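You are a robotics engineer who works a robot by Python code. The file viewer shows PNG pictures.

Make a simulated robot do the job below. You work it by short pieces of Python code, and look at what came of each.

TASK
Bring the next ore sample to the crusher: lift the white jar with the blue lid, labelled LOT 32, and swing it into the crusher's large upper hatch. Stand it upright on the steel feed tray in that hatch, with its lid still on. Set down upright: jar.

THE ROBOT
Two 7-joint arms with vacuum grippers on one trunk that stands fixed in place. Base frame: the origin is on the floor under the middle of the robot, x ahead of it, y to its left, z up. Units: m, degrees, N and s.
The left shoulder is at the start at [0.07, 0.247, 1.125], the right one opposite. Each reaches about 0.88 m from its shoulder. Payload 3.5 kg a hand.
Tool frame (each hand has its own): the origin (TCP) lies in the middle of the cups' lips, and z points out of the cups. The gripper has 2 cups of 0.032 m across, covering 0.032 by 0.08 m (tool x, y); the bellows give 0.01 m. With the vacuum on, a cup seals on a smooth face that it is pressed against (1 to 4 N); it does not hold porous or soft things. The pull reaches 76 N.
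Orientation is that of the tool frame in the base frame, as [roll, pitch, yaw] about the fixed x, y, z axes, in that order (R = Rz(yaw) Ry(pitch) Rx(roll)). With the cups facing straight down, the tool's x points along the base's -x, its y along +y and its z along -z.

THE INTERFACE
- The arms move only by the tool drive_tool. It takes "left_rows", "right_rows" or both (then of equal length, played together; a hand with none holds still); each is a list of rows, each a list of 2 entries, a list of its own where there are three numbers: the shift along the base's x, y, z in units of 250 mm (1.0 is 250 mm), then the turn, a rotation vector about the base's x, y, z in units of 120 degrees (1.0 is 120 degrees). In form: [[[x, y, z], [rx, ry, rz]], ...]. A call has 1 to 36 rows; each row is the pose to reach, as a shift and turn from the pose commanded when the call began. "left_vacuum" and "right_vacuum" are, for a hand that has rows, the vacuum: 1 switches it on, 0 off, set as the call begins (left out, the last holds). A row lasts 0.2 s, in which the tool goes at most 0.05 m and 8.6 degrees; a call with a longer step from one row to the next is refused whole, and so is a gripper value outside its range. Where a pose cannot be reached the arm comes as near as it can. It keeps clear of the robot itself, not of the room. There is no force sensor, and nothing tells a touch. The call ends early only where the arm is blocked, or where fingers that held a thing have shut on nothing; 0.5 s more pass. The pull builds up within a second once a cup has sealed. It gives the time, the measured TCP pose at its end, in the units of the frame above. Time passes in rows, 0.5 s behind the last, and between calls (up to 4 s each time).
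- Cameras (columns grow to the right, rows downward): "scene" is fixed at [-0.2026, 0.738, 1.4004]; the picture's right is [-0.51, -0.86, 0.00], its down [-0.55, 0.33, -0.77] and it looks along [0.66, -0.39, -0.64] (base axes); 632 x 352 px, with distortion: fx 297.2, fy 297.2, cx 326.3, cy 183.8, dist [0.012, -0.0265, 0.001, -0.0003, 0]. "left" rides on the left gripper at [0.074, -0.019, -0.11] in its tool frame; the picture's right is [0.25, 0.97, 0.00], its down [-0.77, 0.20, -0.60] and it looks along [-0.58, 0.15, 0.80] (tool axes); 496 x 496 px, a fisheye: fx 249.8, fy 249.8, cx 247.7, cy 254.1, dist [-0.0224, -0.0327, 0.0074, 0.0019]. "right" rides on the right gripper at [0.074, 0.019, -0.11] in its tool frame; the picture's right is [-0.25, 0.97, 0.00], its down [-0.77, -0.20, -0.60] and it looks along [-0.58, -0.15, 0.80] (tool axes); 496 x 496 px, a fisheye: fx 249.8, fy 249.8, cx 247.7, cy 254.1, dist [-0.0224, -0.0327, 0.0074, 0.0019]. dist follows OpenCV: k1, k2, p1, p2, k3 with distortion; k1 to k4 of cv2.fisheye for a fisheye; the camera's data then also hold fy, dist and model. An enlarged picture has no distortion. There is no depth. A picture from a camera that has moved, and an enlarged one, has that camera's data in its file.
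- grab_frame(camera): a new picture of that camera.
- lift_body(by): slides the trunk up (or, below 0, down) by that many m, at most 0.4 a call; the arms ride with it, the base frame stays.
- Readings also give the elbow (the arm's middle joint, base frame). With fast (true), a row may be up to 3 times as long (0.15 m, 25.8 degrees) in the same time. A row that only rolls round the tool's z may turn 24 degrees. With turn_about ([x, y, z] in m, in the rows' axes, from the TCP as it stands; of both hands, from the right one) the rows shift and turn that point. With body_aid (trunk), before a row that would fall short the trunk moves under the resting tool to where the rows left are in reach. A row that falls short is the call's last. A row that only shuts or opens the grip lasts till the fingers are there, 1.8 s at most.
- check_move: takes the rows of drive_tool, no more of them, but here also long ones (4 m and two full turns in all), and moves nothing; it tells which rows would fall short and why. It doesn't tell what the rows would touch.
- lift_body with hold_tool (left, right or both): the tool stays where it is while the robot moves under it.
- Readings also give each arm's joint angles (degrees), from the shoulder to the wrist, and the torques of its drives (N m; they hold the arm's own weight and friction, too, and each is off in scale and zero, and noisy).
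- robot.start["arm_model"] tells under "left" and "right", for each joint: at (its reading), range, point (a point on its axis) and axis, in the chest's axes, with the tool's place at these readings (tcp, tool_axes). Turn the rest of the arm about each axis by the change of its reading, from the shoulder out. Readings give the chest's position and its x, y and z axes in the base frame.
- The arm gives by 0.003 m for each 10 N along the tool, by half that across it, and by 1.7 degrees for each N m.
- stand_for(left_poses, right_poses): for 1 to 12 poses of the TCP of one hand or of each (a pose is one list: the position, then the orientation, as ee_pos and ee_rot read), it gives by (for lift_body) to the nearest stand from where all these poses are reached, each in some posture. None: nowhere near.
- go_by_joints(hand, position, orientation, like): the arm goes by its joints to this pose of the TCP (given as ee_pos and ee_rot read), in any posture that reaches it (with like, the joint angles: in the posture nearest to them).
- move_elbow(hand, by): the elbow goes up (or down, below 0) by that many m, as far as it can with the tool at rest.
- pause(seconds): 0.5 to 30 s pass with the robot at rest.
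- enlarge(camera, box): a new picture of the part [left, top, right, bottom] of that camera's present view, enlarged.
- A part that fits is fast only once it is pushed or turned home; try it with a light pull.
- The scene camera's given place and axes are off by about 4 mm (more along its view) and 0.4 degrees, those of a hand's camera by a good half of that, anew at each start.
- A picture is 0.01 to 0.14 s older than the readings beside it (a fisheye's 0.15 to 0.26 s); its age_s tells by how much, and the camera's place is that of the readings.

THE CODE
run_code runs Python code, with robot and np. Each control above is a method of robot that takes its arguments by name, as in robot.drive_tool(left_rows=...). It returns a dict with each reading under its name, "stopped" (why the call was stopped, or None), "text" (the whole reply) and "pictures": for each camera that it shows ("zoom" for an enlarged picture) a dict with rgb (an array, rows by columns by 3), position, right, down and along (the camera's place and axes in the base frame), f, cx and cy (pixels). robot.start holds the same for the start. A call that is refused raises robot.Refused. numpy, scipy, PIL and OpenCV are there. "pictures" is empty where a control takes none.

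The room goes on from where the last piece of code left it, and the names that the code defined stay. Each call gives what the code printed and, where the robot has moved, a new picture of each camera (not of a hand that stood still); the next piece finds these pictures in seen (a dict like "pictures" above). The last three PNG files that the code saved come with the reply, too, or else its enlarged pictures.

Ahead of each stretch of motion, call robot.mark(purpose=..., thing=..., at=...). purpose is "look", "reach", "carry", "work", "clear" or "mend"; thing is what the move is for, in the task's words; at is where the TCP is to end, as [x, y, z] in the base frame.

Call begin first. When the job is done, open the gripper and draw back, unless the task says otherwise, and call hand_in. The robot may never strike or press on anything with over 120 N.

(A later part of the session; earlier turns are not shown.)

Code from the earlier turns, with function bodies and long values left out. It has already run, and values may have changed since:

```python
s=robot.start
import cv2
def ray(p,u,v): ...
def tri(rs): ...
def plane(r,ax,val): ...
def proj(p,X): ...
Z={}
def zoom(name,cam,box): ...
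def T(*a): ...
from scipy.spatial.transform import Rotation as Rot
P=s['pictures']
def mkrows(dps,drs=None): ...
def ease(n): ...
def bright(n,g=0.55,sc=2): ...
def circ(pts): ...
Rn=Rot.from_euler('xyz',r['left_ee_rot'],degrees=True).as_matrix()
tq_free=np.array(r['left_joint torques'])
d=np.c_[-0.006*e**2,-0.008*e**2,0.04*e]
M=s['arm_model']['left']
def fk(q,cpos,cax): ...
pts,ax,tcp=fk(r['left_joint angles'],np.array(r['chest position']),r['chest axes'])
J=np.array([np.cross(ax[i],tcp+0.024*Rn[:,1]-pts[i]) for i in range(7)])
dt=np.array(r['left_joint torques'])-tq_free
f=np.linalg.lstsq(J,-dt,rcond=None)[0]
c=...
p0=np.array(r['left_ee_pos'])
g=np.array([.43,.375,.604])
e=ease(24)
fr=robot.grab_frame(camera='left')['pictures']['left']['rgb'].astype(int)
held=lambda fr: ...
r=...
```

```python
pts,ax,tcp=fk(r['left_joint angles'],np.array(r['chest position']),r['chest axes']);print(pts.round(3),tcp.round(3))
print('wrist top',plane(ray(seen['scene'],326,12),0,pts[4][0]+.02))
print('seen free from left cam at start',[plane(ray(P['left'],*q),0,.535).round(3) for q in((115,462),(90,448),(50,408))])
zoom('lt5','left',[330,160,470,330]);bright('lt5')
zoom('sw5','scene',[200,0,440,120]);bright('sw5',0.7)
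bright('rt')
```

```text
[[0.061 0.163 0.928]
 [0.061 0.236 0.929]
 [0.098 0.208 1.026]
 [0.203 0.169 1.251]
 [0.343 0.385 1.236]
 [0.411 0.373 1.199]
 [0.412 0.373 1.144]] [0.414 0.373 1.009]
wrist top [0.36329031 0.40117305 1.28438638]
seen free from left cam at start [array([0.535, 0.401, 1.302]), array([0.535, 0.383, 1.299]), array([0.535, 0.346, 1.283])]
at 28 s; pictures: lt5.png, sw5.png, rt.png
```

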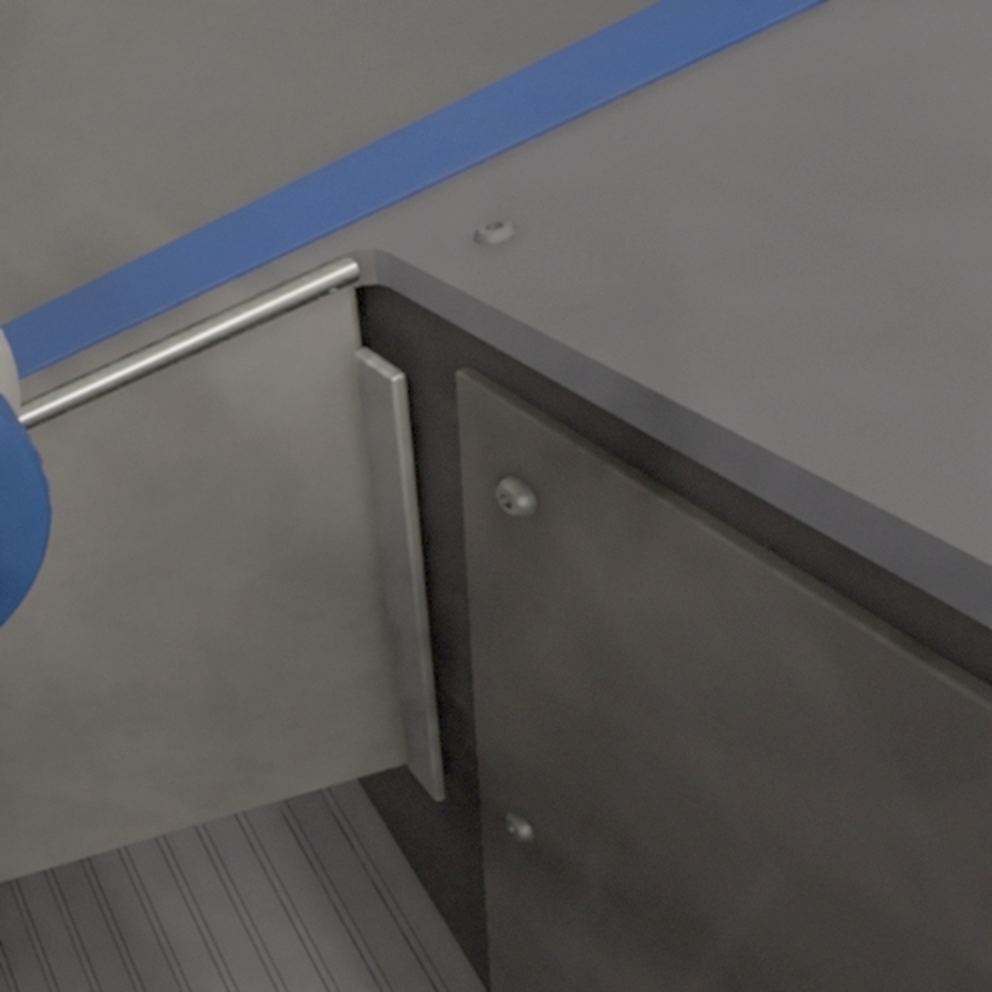

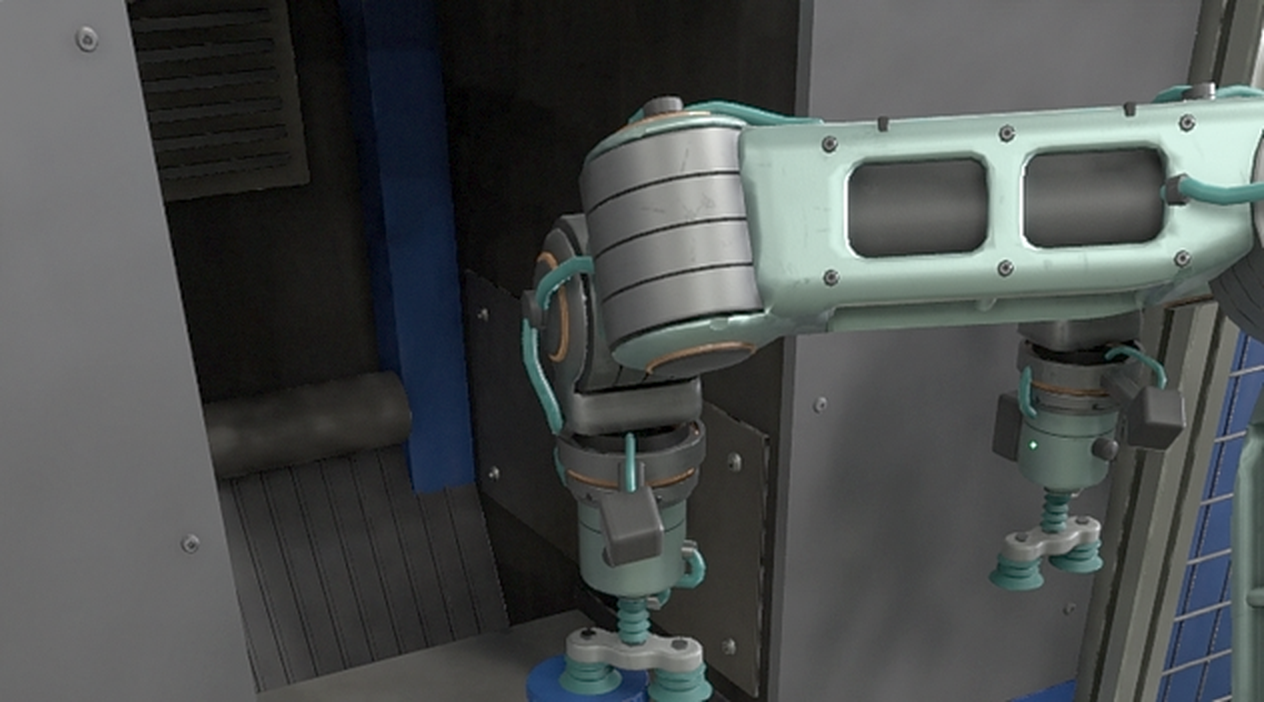

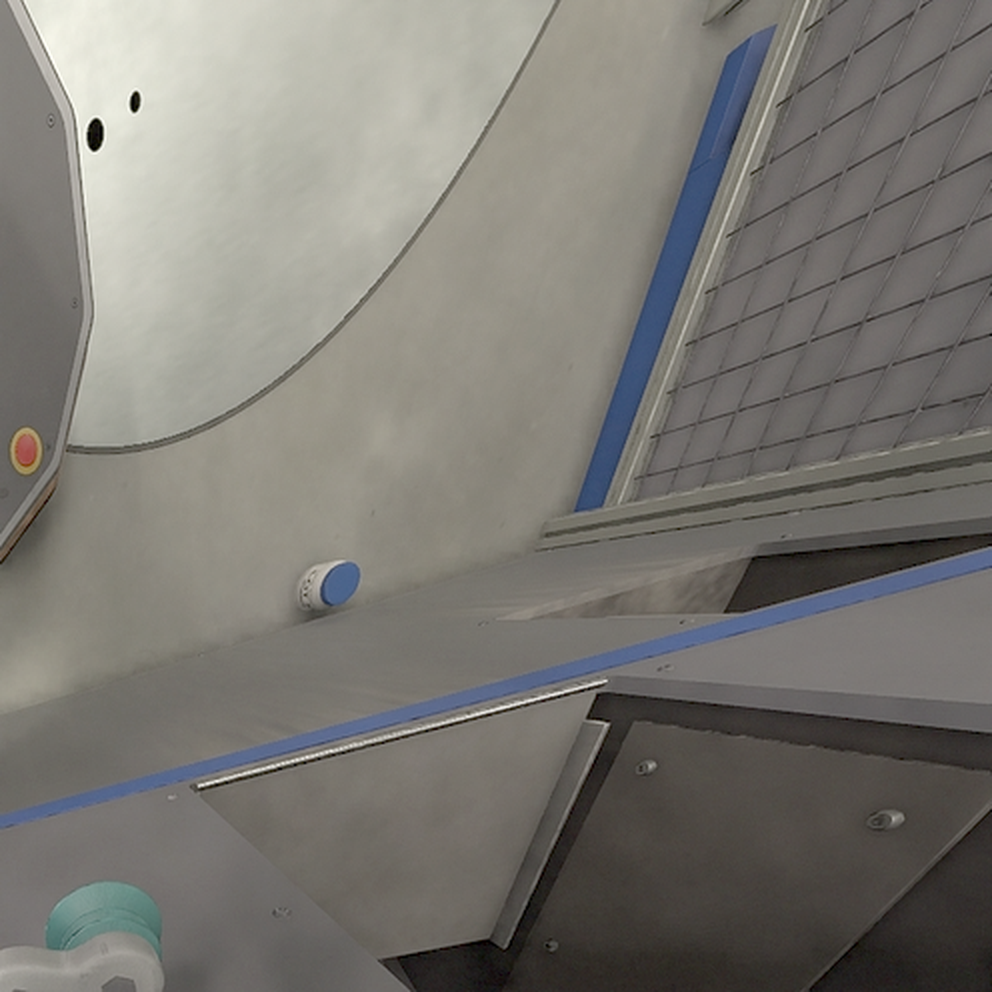

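```python
print('back left',T(('lt5',203,382),('rt2',464,366.5),('rt',245.5,470)))
print('rail foot left',T(('lt5',178,177.5),('rt',292.5,360)))
print('lip left',T(('lt5',178,135),('rt',303,341),('lh',401,196)))
p0=np.array(r['left_ee_pos']);g=np.array([.635,.36,.983]);n=16;e=ease(n)
ss=lambda t:(lambda u:u*u*(3-2*u))(np.clip(t,0,1))
t=np.arange(1,n+1)/n
dz=-0.008*ss(t/0.5)+(g[2]-p0[2]+0.008)*ss((t-0.65)/0.35)
d=np.c_[e*(g[0]-p0[0]),e*(g[1]-p0[1]),dz];print((d+p0).round(3))
c=robot.check_move(left_rows=mkrows(d));print(c['text'])
if 'every row is in reach' in c['text']:
    robot.mark(purpose='carry',thing='white jar LOT 32 onto the steel feed tray in the upper hatch',at=[0.635,0.36,0.974])
    r=robot.drive_tool(left_rows=mkrows(d),left_vacuum=1);print(r['text'])
    zoom('lg6','left',[160,90,370,300]);bright('lg6',0.7)
    zoom('rg6','right',[380,190,490,340]);bright('rg6',0.6)
    zoom('sg6','scene',[235,70,365,170]);bright('sg6',0.7)
```

```text
back left (array([0.7863, 0.5311, 0.8616]), array([0.0017, 0.0018, 0.003 ]))
rail foot left (array([0.5592, 0.5285, 0.8662]), array([0.0004, 0.0004]))
lip left (array([0.5328, 0.5329, 0.8646]), array([0.0006, 0.0003, 0.0005]))
[[0.431 0.372 1.007]
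 [0.437 0.372 1.006]
 [0.447 0.371 1.005]
 [0.461 0.37  1.003]
 [0.476 0.369 1.002]
 [0.494 0.368 1.001]
 [0.512 0.367 1.   ]
 [0.532 0.366 0.999]
 [0.551 0.365 0.999]
 [0.57  0.364 0.999]
 [0.587 0.363 0.999]
 [0.603 0.362 0.996]
 [0.616 0.361 0.992]
 [0.626 0.361 0.988]
 [0.633 0.36  0.984]
 [0.635 0.36  0.983]]
every row is in reach
clock: 31.5
left_ee_pos: [0.6387, 0.3634, 0.9816]
left_ee_rot: [-179.7, 0.0, 135.5]
left_joint angles: [139.9, 9.2, -20.4, 53.6, -55.7, -81.8, -10.5]
left_joint torques: [0.52, -0.04, -1.5, 3.92, 0.12, -0.11, 0.16]
left_elbow: [0.3182, 0.3141, 1.1744]
right_ee_pos: [0.4561, 0.0667, 0.9875]
right_ee_rot: [-180.0, 0.0, -179.9]
right_joint angles: [151.3, -10.0, 62.9, 77.4, 66.3, -66.2, -3.2]
right_joint torques: [14.1, 9.12, 3.57, -5.36, 0.02, -0.07, 0.02]
right_elbow: [0.2468, -0.1586, 1.2216]
left joints allow a turn about the tool's z of: [190.0, -310.0]
trunk travel left (down, up): [-0.421, 0.419]
chest position: [0.0124, 0.001, 0.928]
chest axes: [[0.9999, 0.0, -0.0134], [0.0, 1.0, -0.0001], [0.0134, 0.0001, 0.9999]]
at 32 s; pictures: scene, left, lg6.png, rg6.png, sg6.png
```

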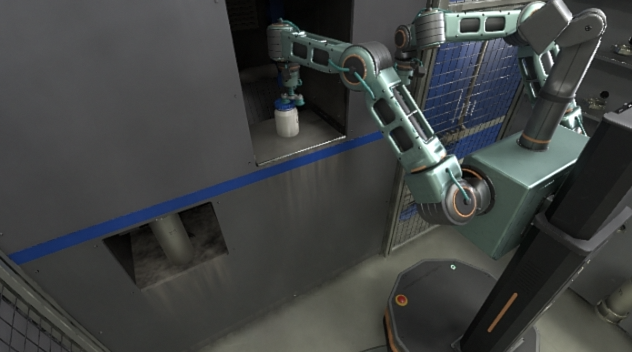

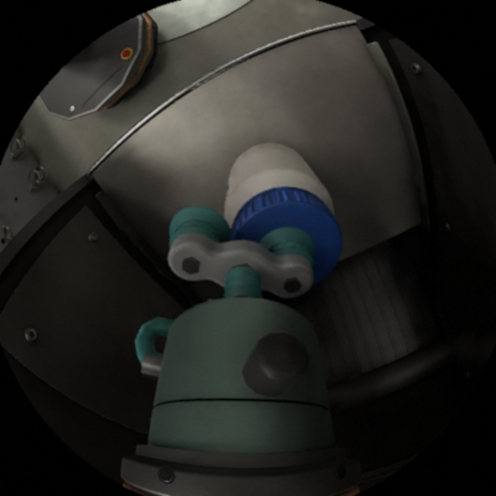

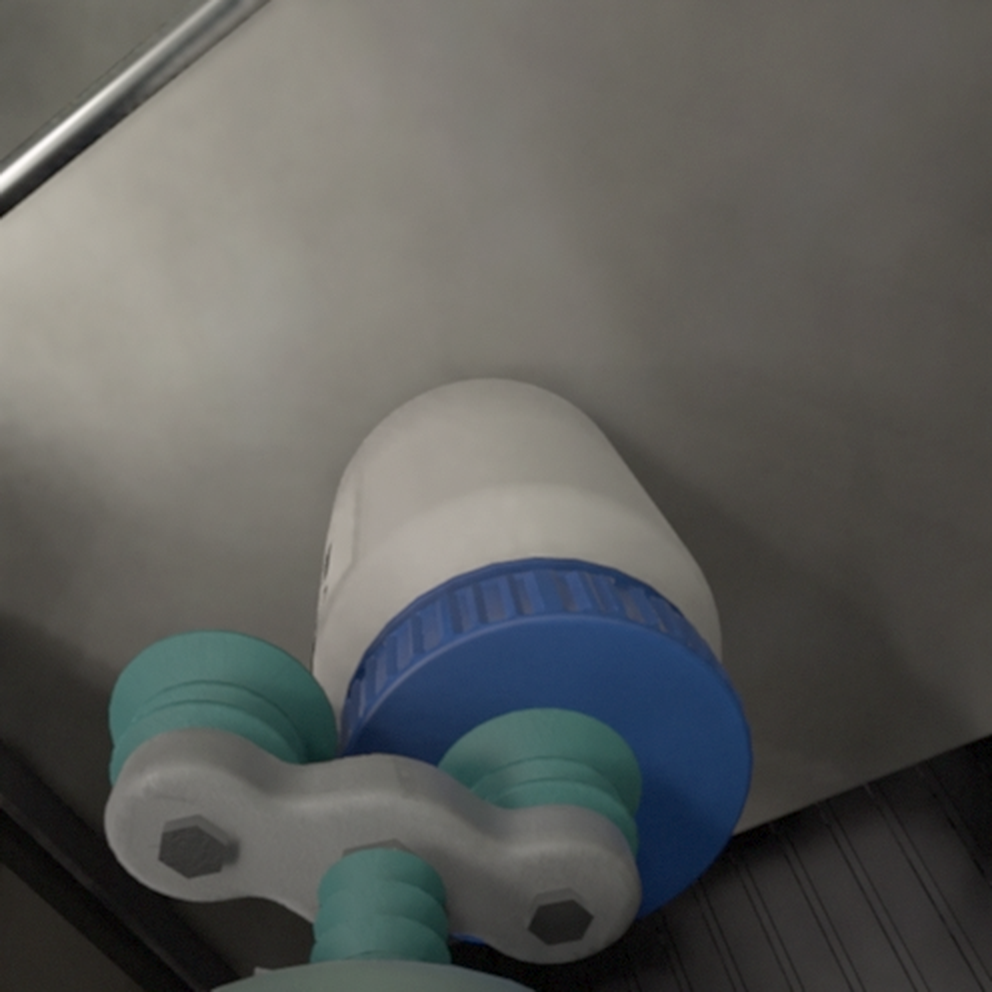

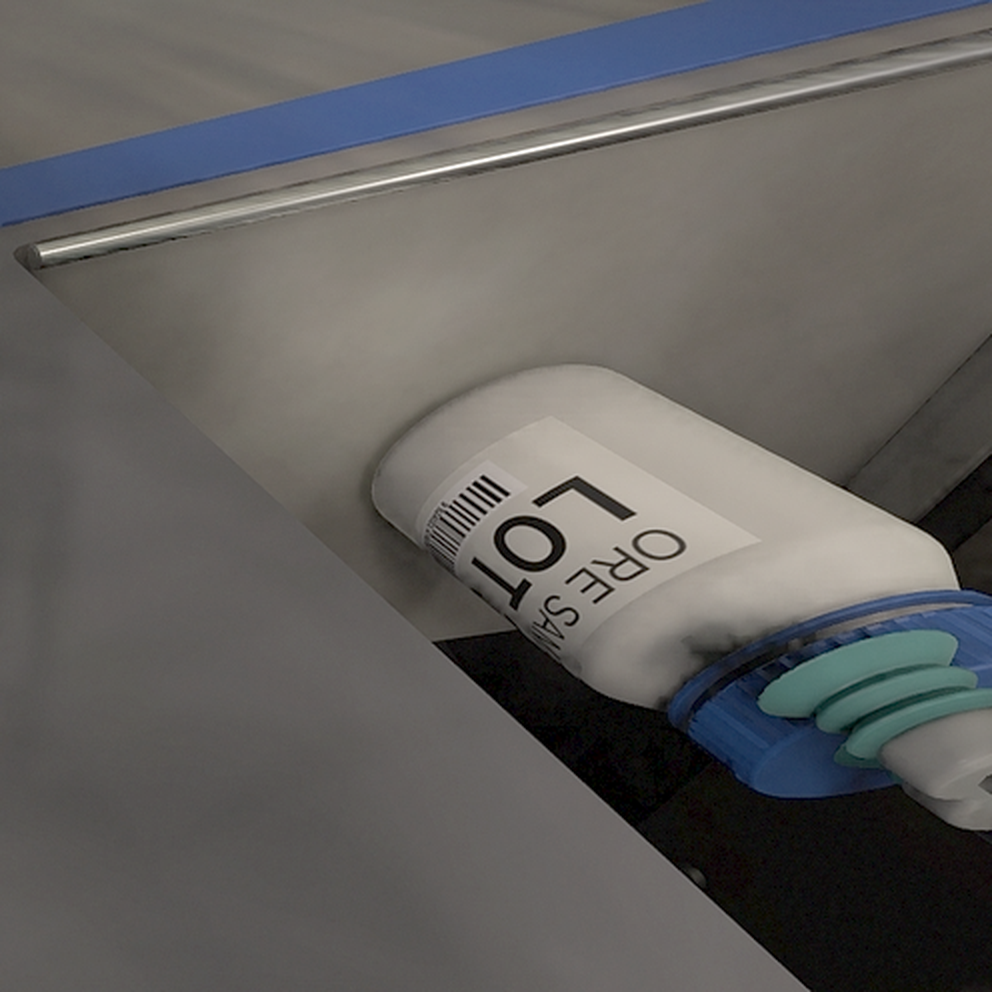

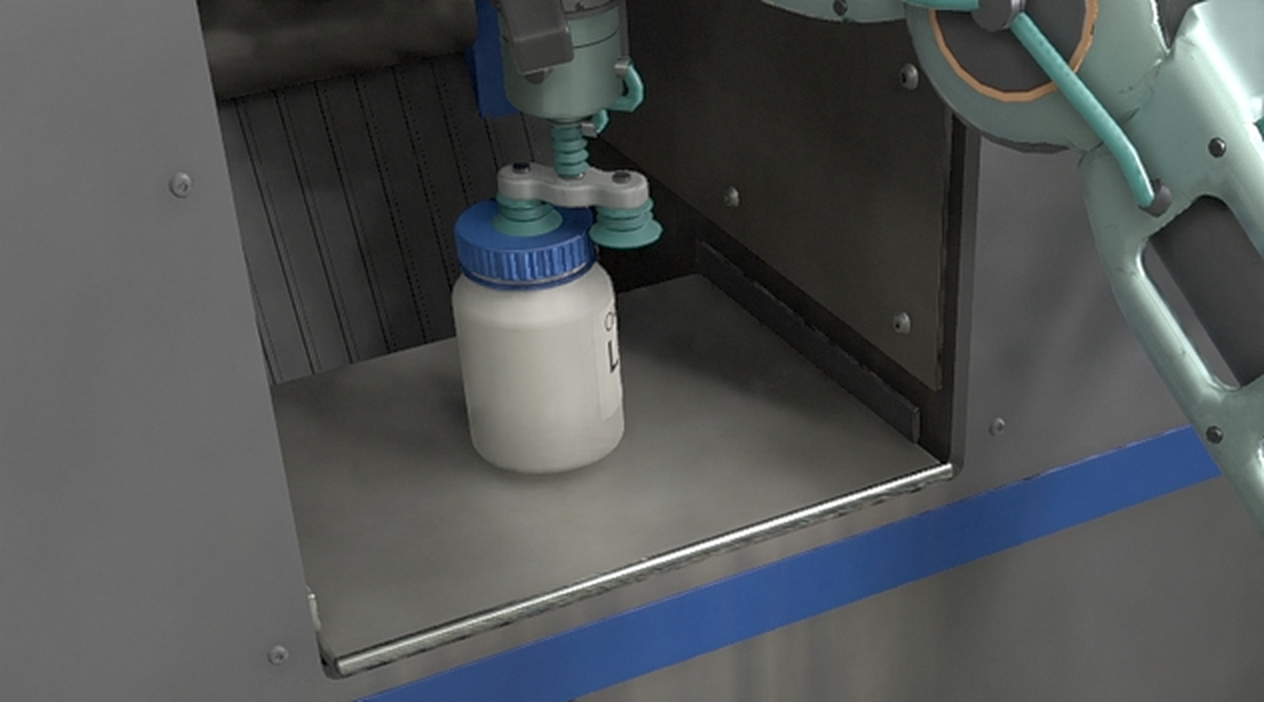

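```python
tq0=np.array(r['left_joint torques']);z0=r['left_ee_pos'][2]
e=ease(4)
r=robot.drive_tool(left_rows=mkrows(np.outer(e,[0,0,-0.006])),left_vacuum=1);print(r['text'])
pts,ax,tcp=fk(r['left_joint angles'],np.array(r['chest position']),r['chest axes'])
J=np.array([np.cross(ax[i],tcp+0.024*Rn[:,1]-pts[i]) for i in range(7)])
dt=np.array(r['left_joint torques'])-tq0
print('force change',np.linalg.lstsq(J,-dt,rcond=None)[0],'dz',r['left_ee_pos'][2]-z0)
zoom('rg7','right',[380,190,490,340]);bright('rg7',0.6)
zoom('sg7','scene',[235,70,365,170]);bright('sg7',0.7)
a=cv2.cvtColor(Z['sg6']['rgb'],cv2.COLOR_RGB2GRAY).astype(np.float32);b=cv2.cvtColor(Z['sg7']['rgb'],cv2.COLOR_RGB2GRAY).astype(np.float32)
a4=cv2.resize(a,None,fx=4,fy=4);b4=cv2.resize(b,None,fx=4,fy=4)
m=cv2.matchTemplate(b4[380:720,860:1300],a4[420:680,900:1260],cv2.TM_CCOEFF_NORMED);print('px shift',(np.array(cv2.minMaxLoc(m)[3])-40)/4, 'per 6mm',np.diff(proj(Z['sg7'],[[.655,.38,.97],[.655,.38,.964]]),axis=0))
```

```text
clock: 32.9
left_ee_pos: [0.637, 0.3633, 0.9778]
left_ee_rot: [-179.8, 0.0, 135.5]
left_joint angles: [139.7, 8.7, -21.4, 54.2, -56.1, -80.5, -10.6]
left_joint torques: [-0.06, 1.15, -1.35, 3.75, 0.21, -0.19, 0.14]
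left_elbow: [0.321, 0.3099, 1.1744]
right_ee_pos: [0.4557, 0.0663, 0.9878]
right_ee_rot: [-180.0, 0.0, -179.9]
right_joint angles: [151.3, -10.0, 63.0, 77.4, 66.3, -66.2, -3.2]
right_joint torques: [13.24, 8.76, 2.87, -5.99, 0.02, -0.03, 0.09]
right_elbow: [0.2468, -0.1586, 1.2216]
left joints allow a turn about the tool's z of: [200.0, -310.0]
trunk travel left (down, up): [-0.421, 0.419]
chest position: [0.0122, 0.0006, 0.928]
chest axes: [[0.9999, 0.0, -0.0131], [0.0, 1.0, 0.0004], [0.0131, -0.0004, 0.9999]]
force change [-1.54194695 -1.55916739  0.91350647] dz -0.0038000000000000256
px shift [0. 5.] per 6mm [[0.5493339  5.96128109]]
at 33 s; pictures: scene, left, rg7.png, sg7.png
```

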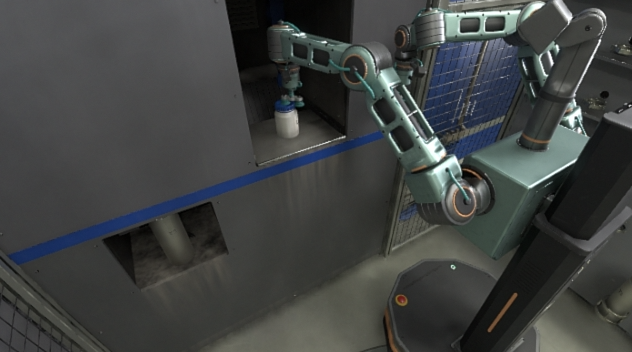

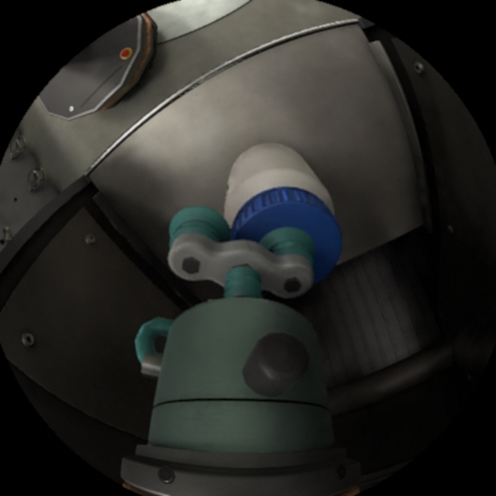

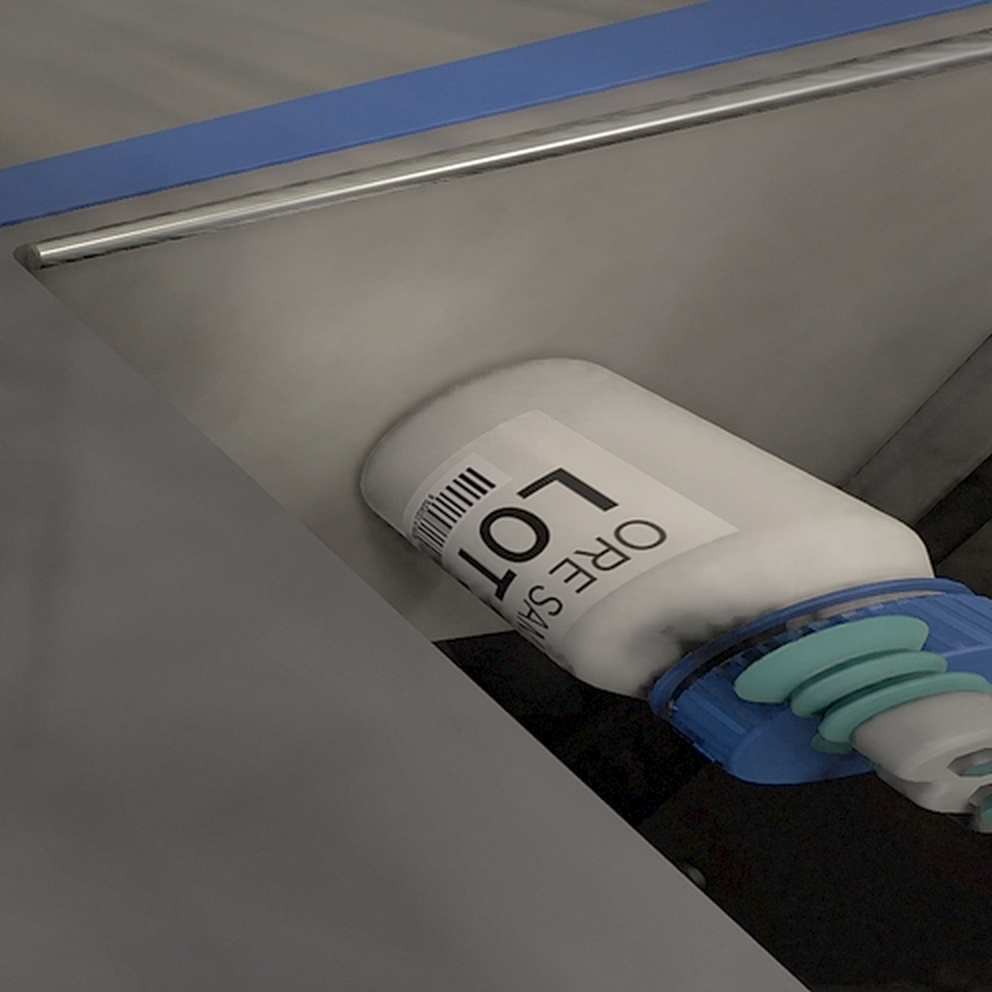

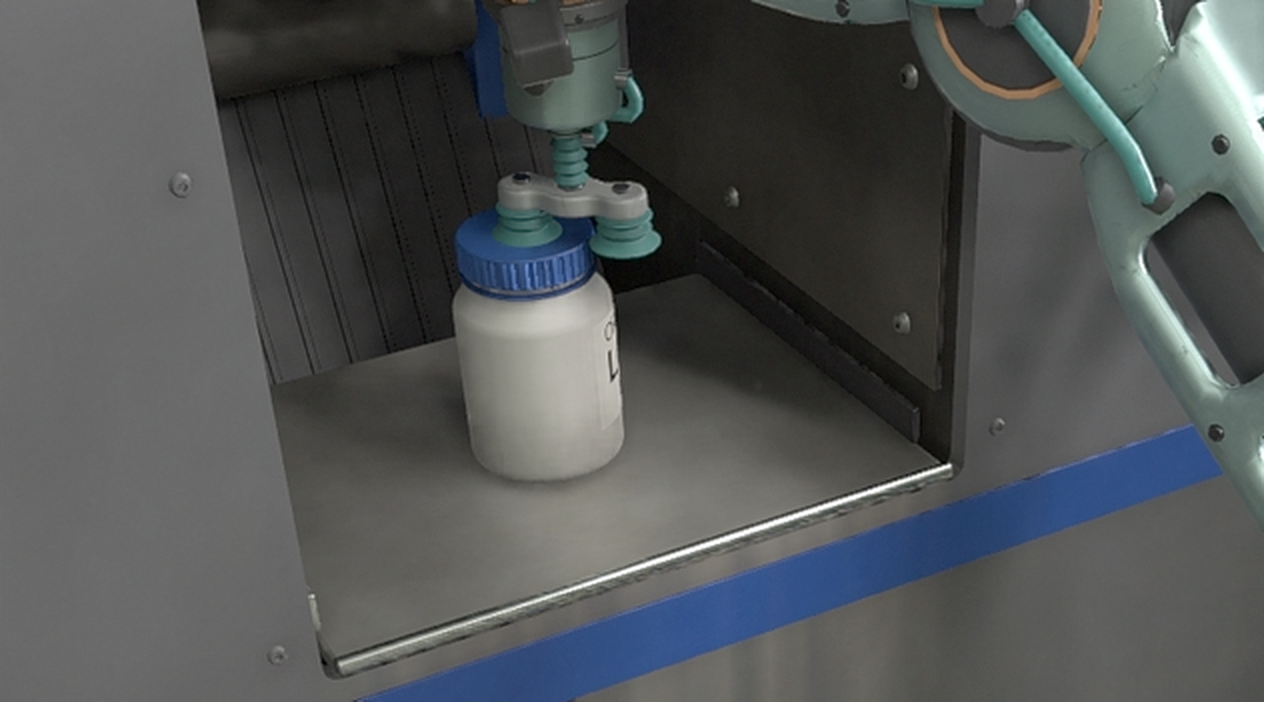

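```python
z1=r['left_ee_pos'][2]
r=robot.drive_tool(left_rows=mkrows(np.outer(ease(2),[0,0,-0.003])),left_vacuum=1);print(r['text'])
dt=np.array(r['left_joint torques'])-tq0
print('force change',np.linalg.lstsq(J,-dt,rcond=None)[0],'dz',r['left_ee_pos'][2]-z1)
zoom('rg8','right',[380,190,490,340]);bright('rg8',0.6)
zoom('sg8','scene',[235,70,365,170]);bright('sg8',0.7)
a4=b4;b4=cv2.resize(cv2.cvtColor(Z['sg8']['rgb'],cv2.COLOR_RGB2GRAY).astype(np.float32),None,fx=4,fy=4)
m=cv2.matchTemplate(b4[380:720,860:1300],a4[420:680,900:1260],cv2.TM_CCOEFF_NORMED);print('px shift',(np.array(cv2.minMaxLoc(m)[3])-40)/4)
```

```text
clock: 33.8
left_ee_pos: [0.6362, 0.3623, 0.974]
left_ee_rot: [179.9, 0.1, 135.4]
left_joint angles: [139.8, 8.1, -22.7, 55.1, -56.7, -79.1, -10.8]
left_joint torques: [-2.27, 1.9, -1.0, 4.52, 0.34, -0.32, 0.11]
left_elbow: [0.3185, 0.3071, 1.178]
right_ee_pos: [0.4544, 0.0644, 0.9876]
right_ee_rot: [179.9, 0.0, -179.9]
right_joint angles: [151.3, -10.0, 62.9, 77.4, 66.3, -66.2, -3.2]
right_joint torques: [13.18, 7.98, 3.11, -6.04, -0.12, -0.09, -0.02]
right_elbow: [0.2468, -0.1586, 1.2216]
left joints allow a turn about the tool's z of: [200.0, -310.0]
trunk travel left (down, up): [-0.421, 0.419]
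chest position: [0.0124, -0.0025, 0.9283]
chest axes: [[0.9999, -0.0001, -0.012], [0.0001, 1.0, 0.0019], [0.012, -0.0019, 0.9999]]
force change [-2.90484186 -2.01985835  4.59092394] dz -0.0038000000000000256
px shift [1.75 2.25]
at 34 s; pictures: scene, rg8.png, sg8.png
```

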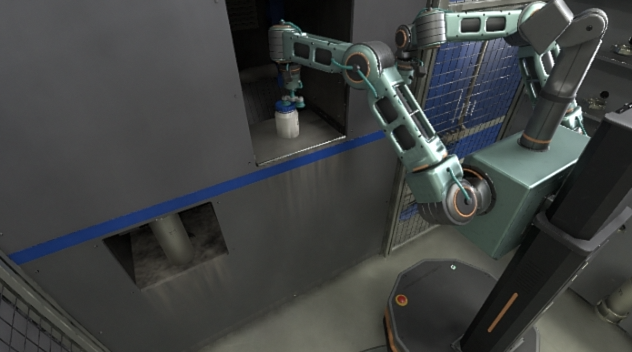

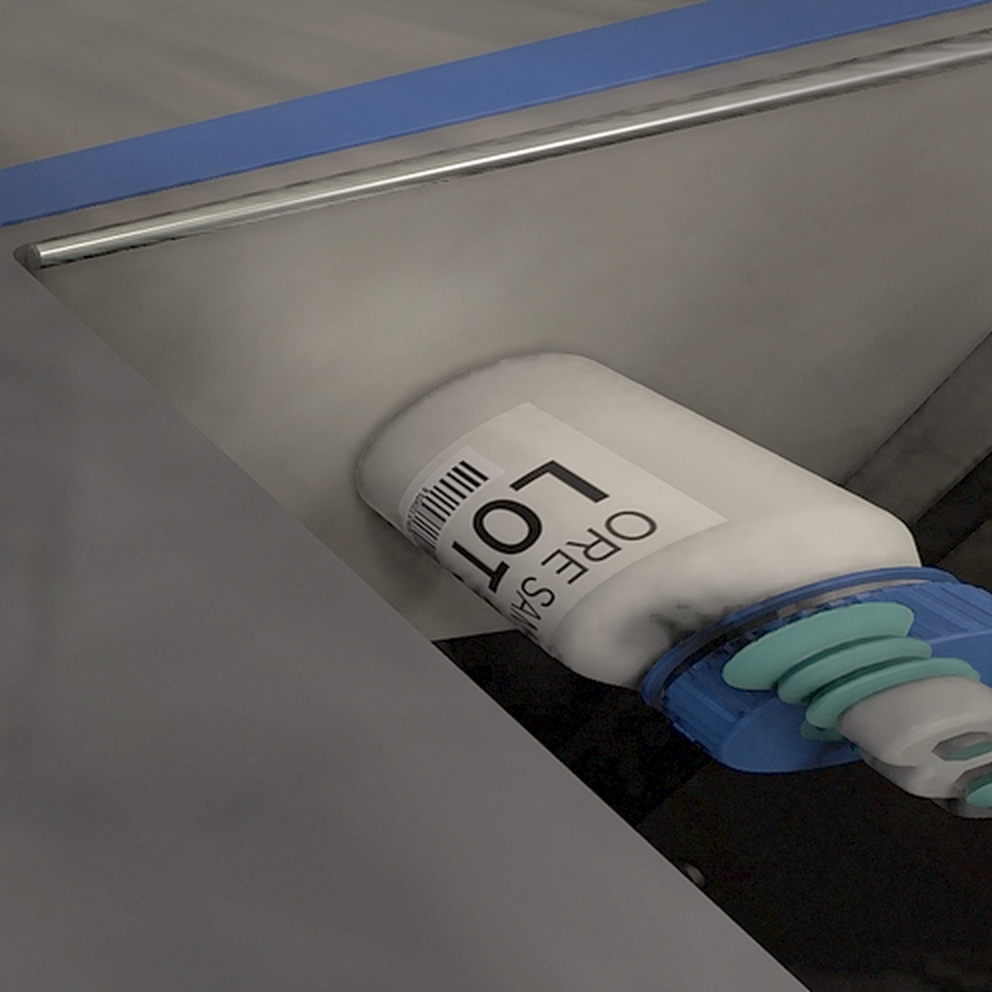

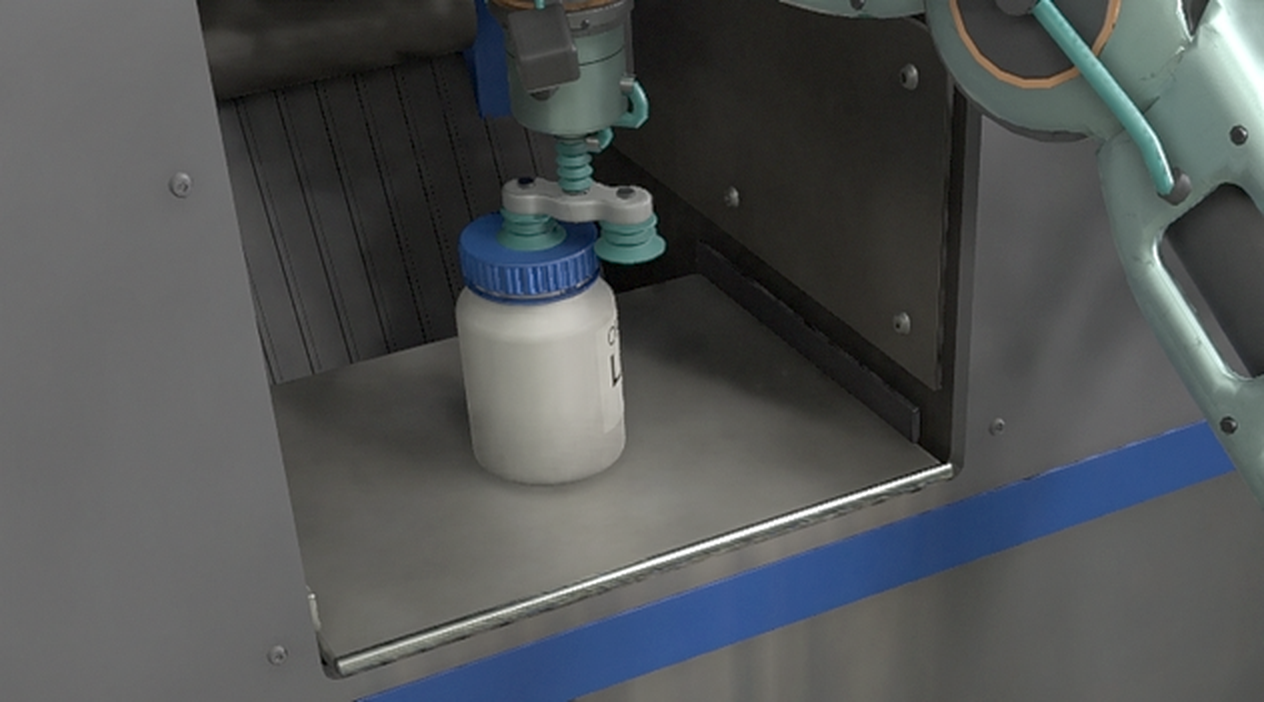

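```python
robot.mark(purpose='clear',thing='white jar LOT 32 on the feed tray',at=[0.43,0.38,1.0])
d=np.vstack([np.zeros((4,3)),np.outer(ease(5),[0,0,0.027])])
r=robot.drive_tool(left_rows=mkrows(d),left_vacuum=0);print(r['text'])
zoom('sg9','scene',[235,70,365,170]);bright('sg9',0.7)
```

```text
clock: 36.1
left_ee_pos: [0.6347, 0.3622, 0.9988]
left_ee_rot: [-179.8, 0.2, 135.1]
left_joint angles: [140.8, 10.4, -17.3, 51.9, -53.8, -85.5, -11.0]
left_joint torques: [18.87, -3.76, 0.49, -6.38, -0.1, -0.22, 0.15]
left_elbow: [0.3144, 0.3189, 1.1781]
right_ee_pos: [0.4555, 0.0672, 0.9878]
right_ee_rot: [-180.0, 0.0, -179.9]
right_joint angles: [151.3, -10.0, 63.0, 77.5, 66.3, -66.2, -3.2]
right_joint torques: [13.67, 8.65, 2.74, -6.08, -0.02, -0.1, 0.08]
right_elbow: [0.2484, -0.1579, 1.2238]
left joints allow a turn about the tool's z of: [190.0, -300.0]
trunk travel left (down, up): [-0.421, 0.419]
chest position: [0.0122, -0.0001, 0.928]
chest axes: [[0.9999, 0.0, -0.0131], [0.0, 1.0, 0.0], [0.0131, 0.0, 0.9999]]
at 36 s; pictures: scene, left, sg9.png
```

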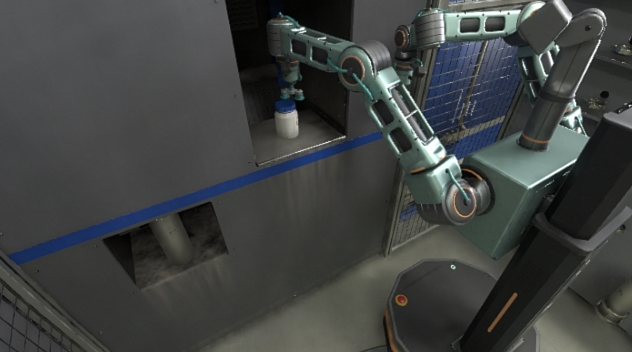

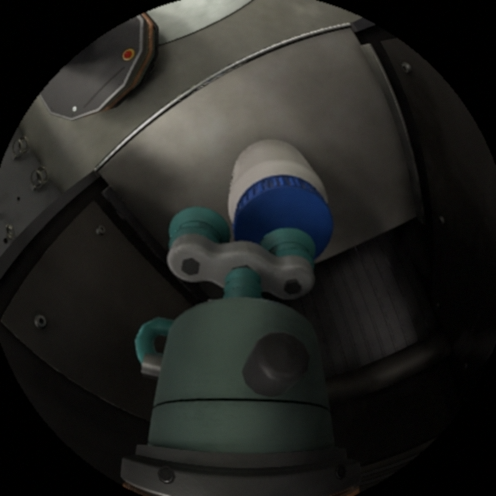

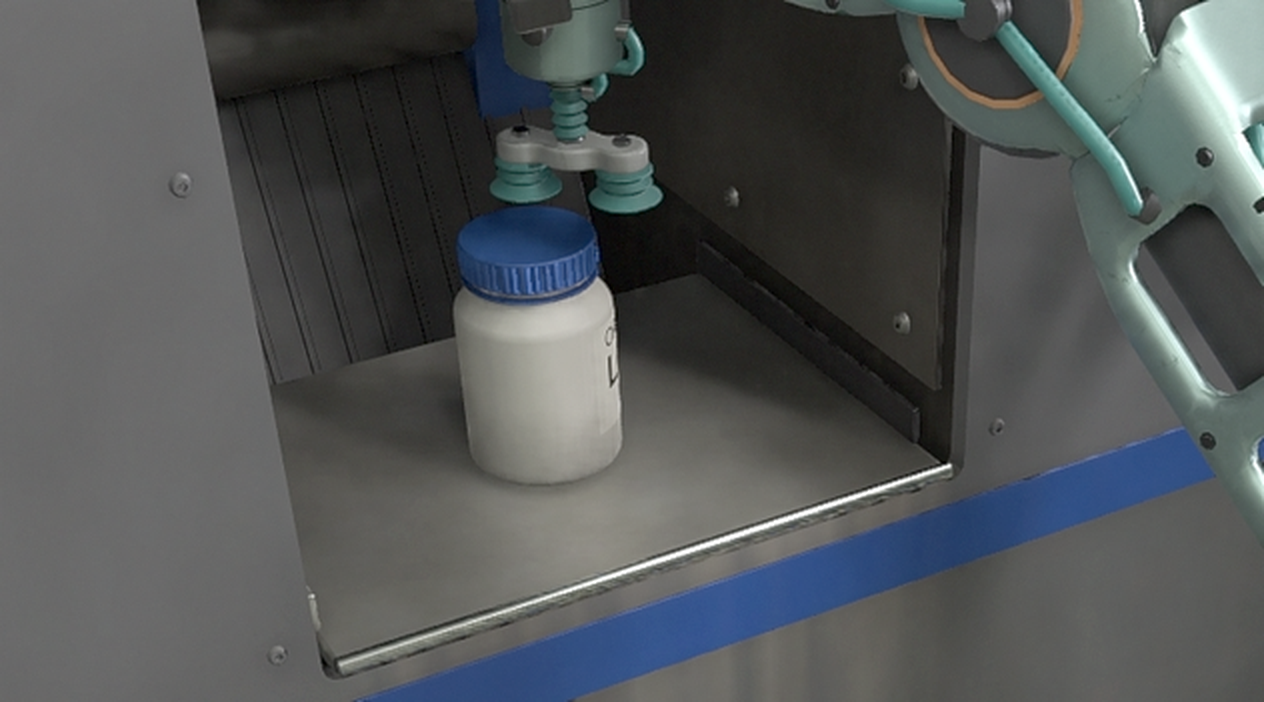

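```python
robot.mark(purpose='clear',thing='crusher upper hatch',at=[0.44,0.38,1.0])
d=np.outer(ease(10),[-0.195,0.018,0.001])
c=robot.check_move(left_rows=mkrows(d));print(c['text'])
if 'every row is in reach' in c['text']:
    r=robot.drive_tool(left_rows=mkrows(d),left_vacuum=0);print(r['text'])
zoom('sg10','scene',[235,70,365,170]);bright('sg10',0.7)
zoom('rg10','right',[380,190,490,340]);bright('rg10',0.6)
```

```text
every row is in reach
clock: 39.1
left_ee_pos: [0.4404, 0.3795, 0.9979]
left_ee_rot: [-180.0, 0.3, 135.1]
left_joint angles: [157.8, -15.2, -58.4, 101.3, -69.8, -60.5, -33.3]
left_joint torques: [11.09, -1.48, -3.6, -5.45, -0.1, -0.14, 0.1]
left_elbow: [0.2204, 0.1783, 1.2478]
right_ee_pos: [0.4554, 0.067, 0.9879]
right_ee_rot: [-180.0, 0.0, -179.9]
right_joint angles: [151.4, -10.0, 62.9, 77.3, 66.3, -66.4, -3.3]
right_joint torques: [13.7, 8.15, 3.09, -5.8, -0.01, -0.04, 0.03]
right_elbow: [0.247, -0.1598, 1.2233]
left joints allow a turn about the tool's z of: [60.0, -220.0]
trunk travel left (down, up): [-0.421, 0.419]
chest position: [0.0107, -0.0012, 0.9274]
chest axes: [[0.9999, 0.0, -0.0129], [0.0, 1.0, 0.0003], [0.0129, -0.0003, 0.9999]]
at 39 s; pictures: scene, left, sg10.png, rg10.png
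```

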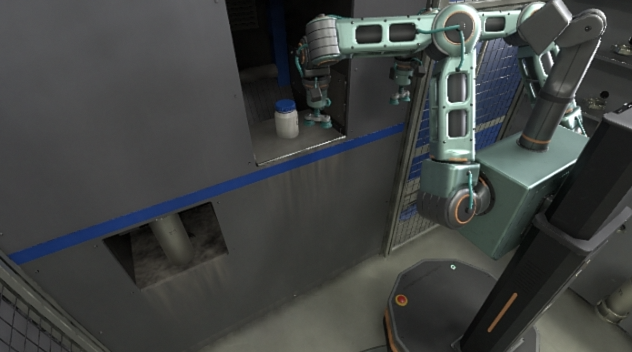

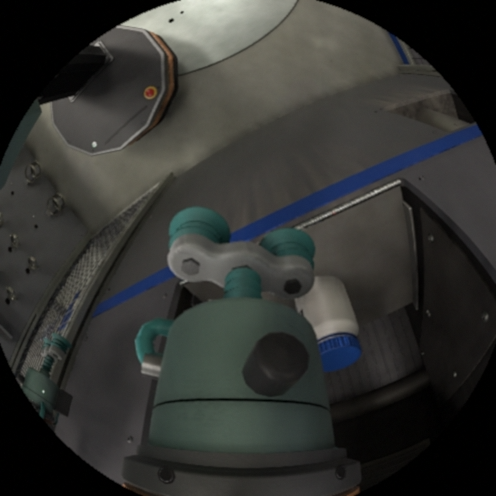

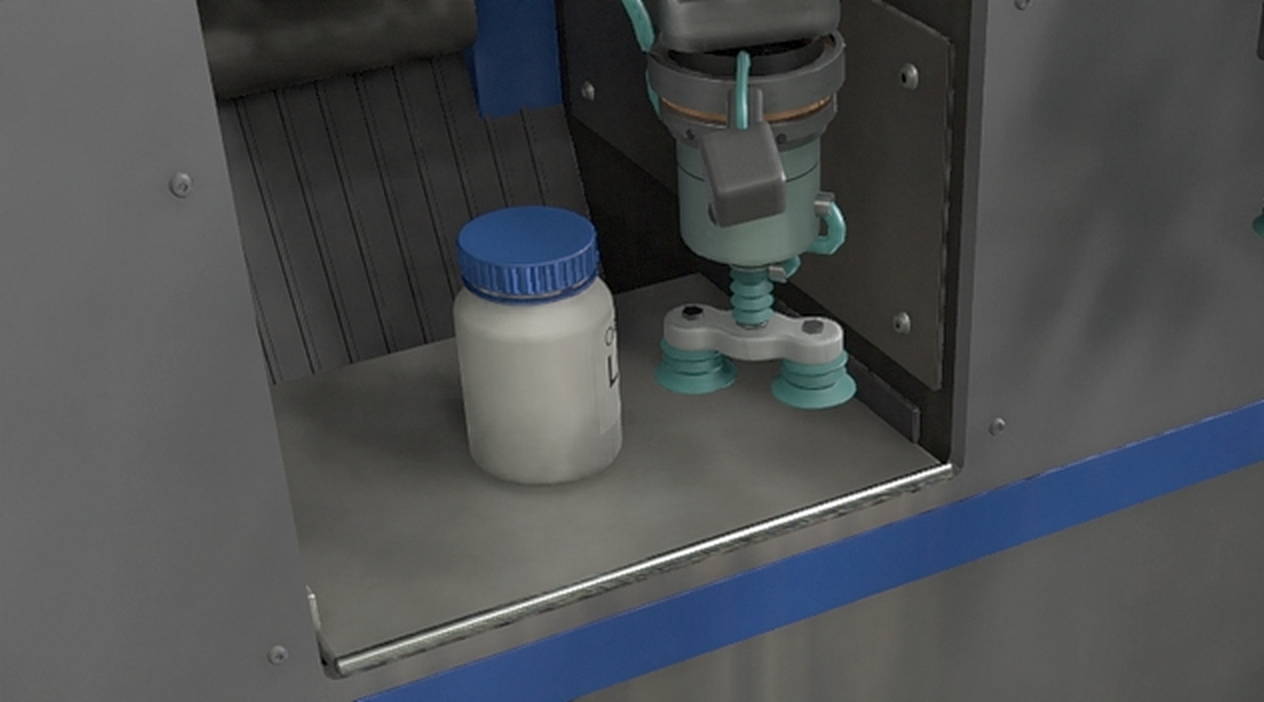

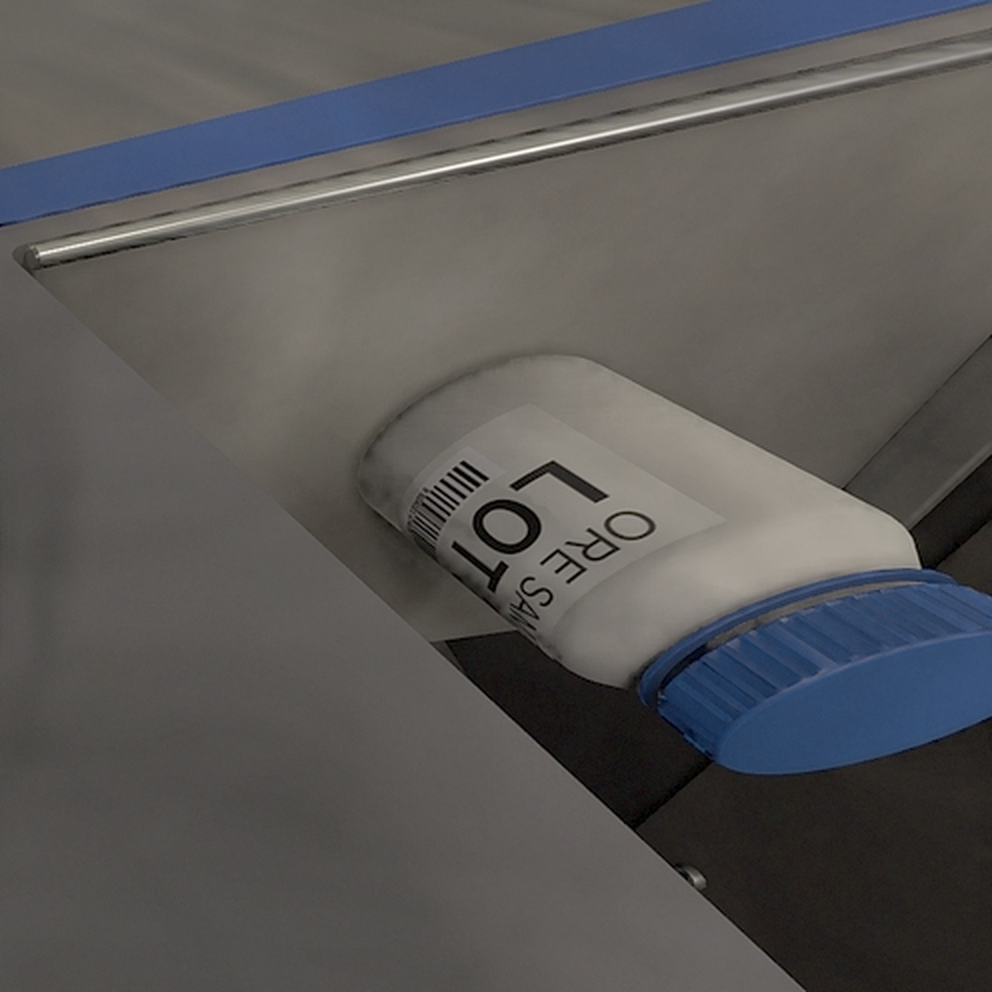

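Request:
hand_in()

```text
Handed in.
```

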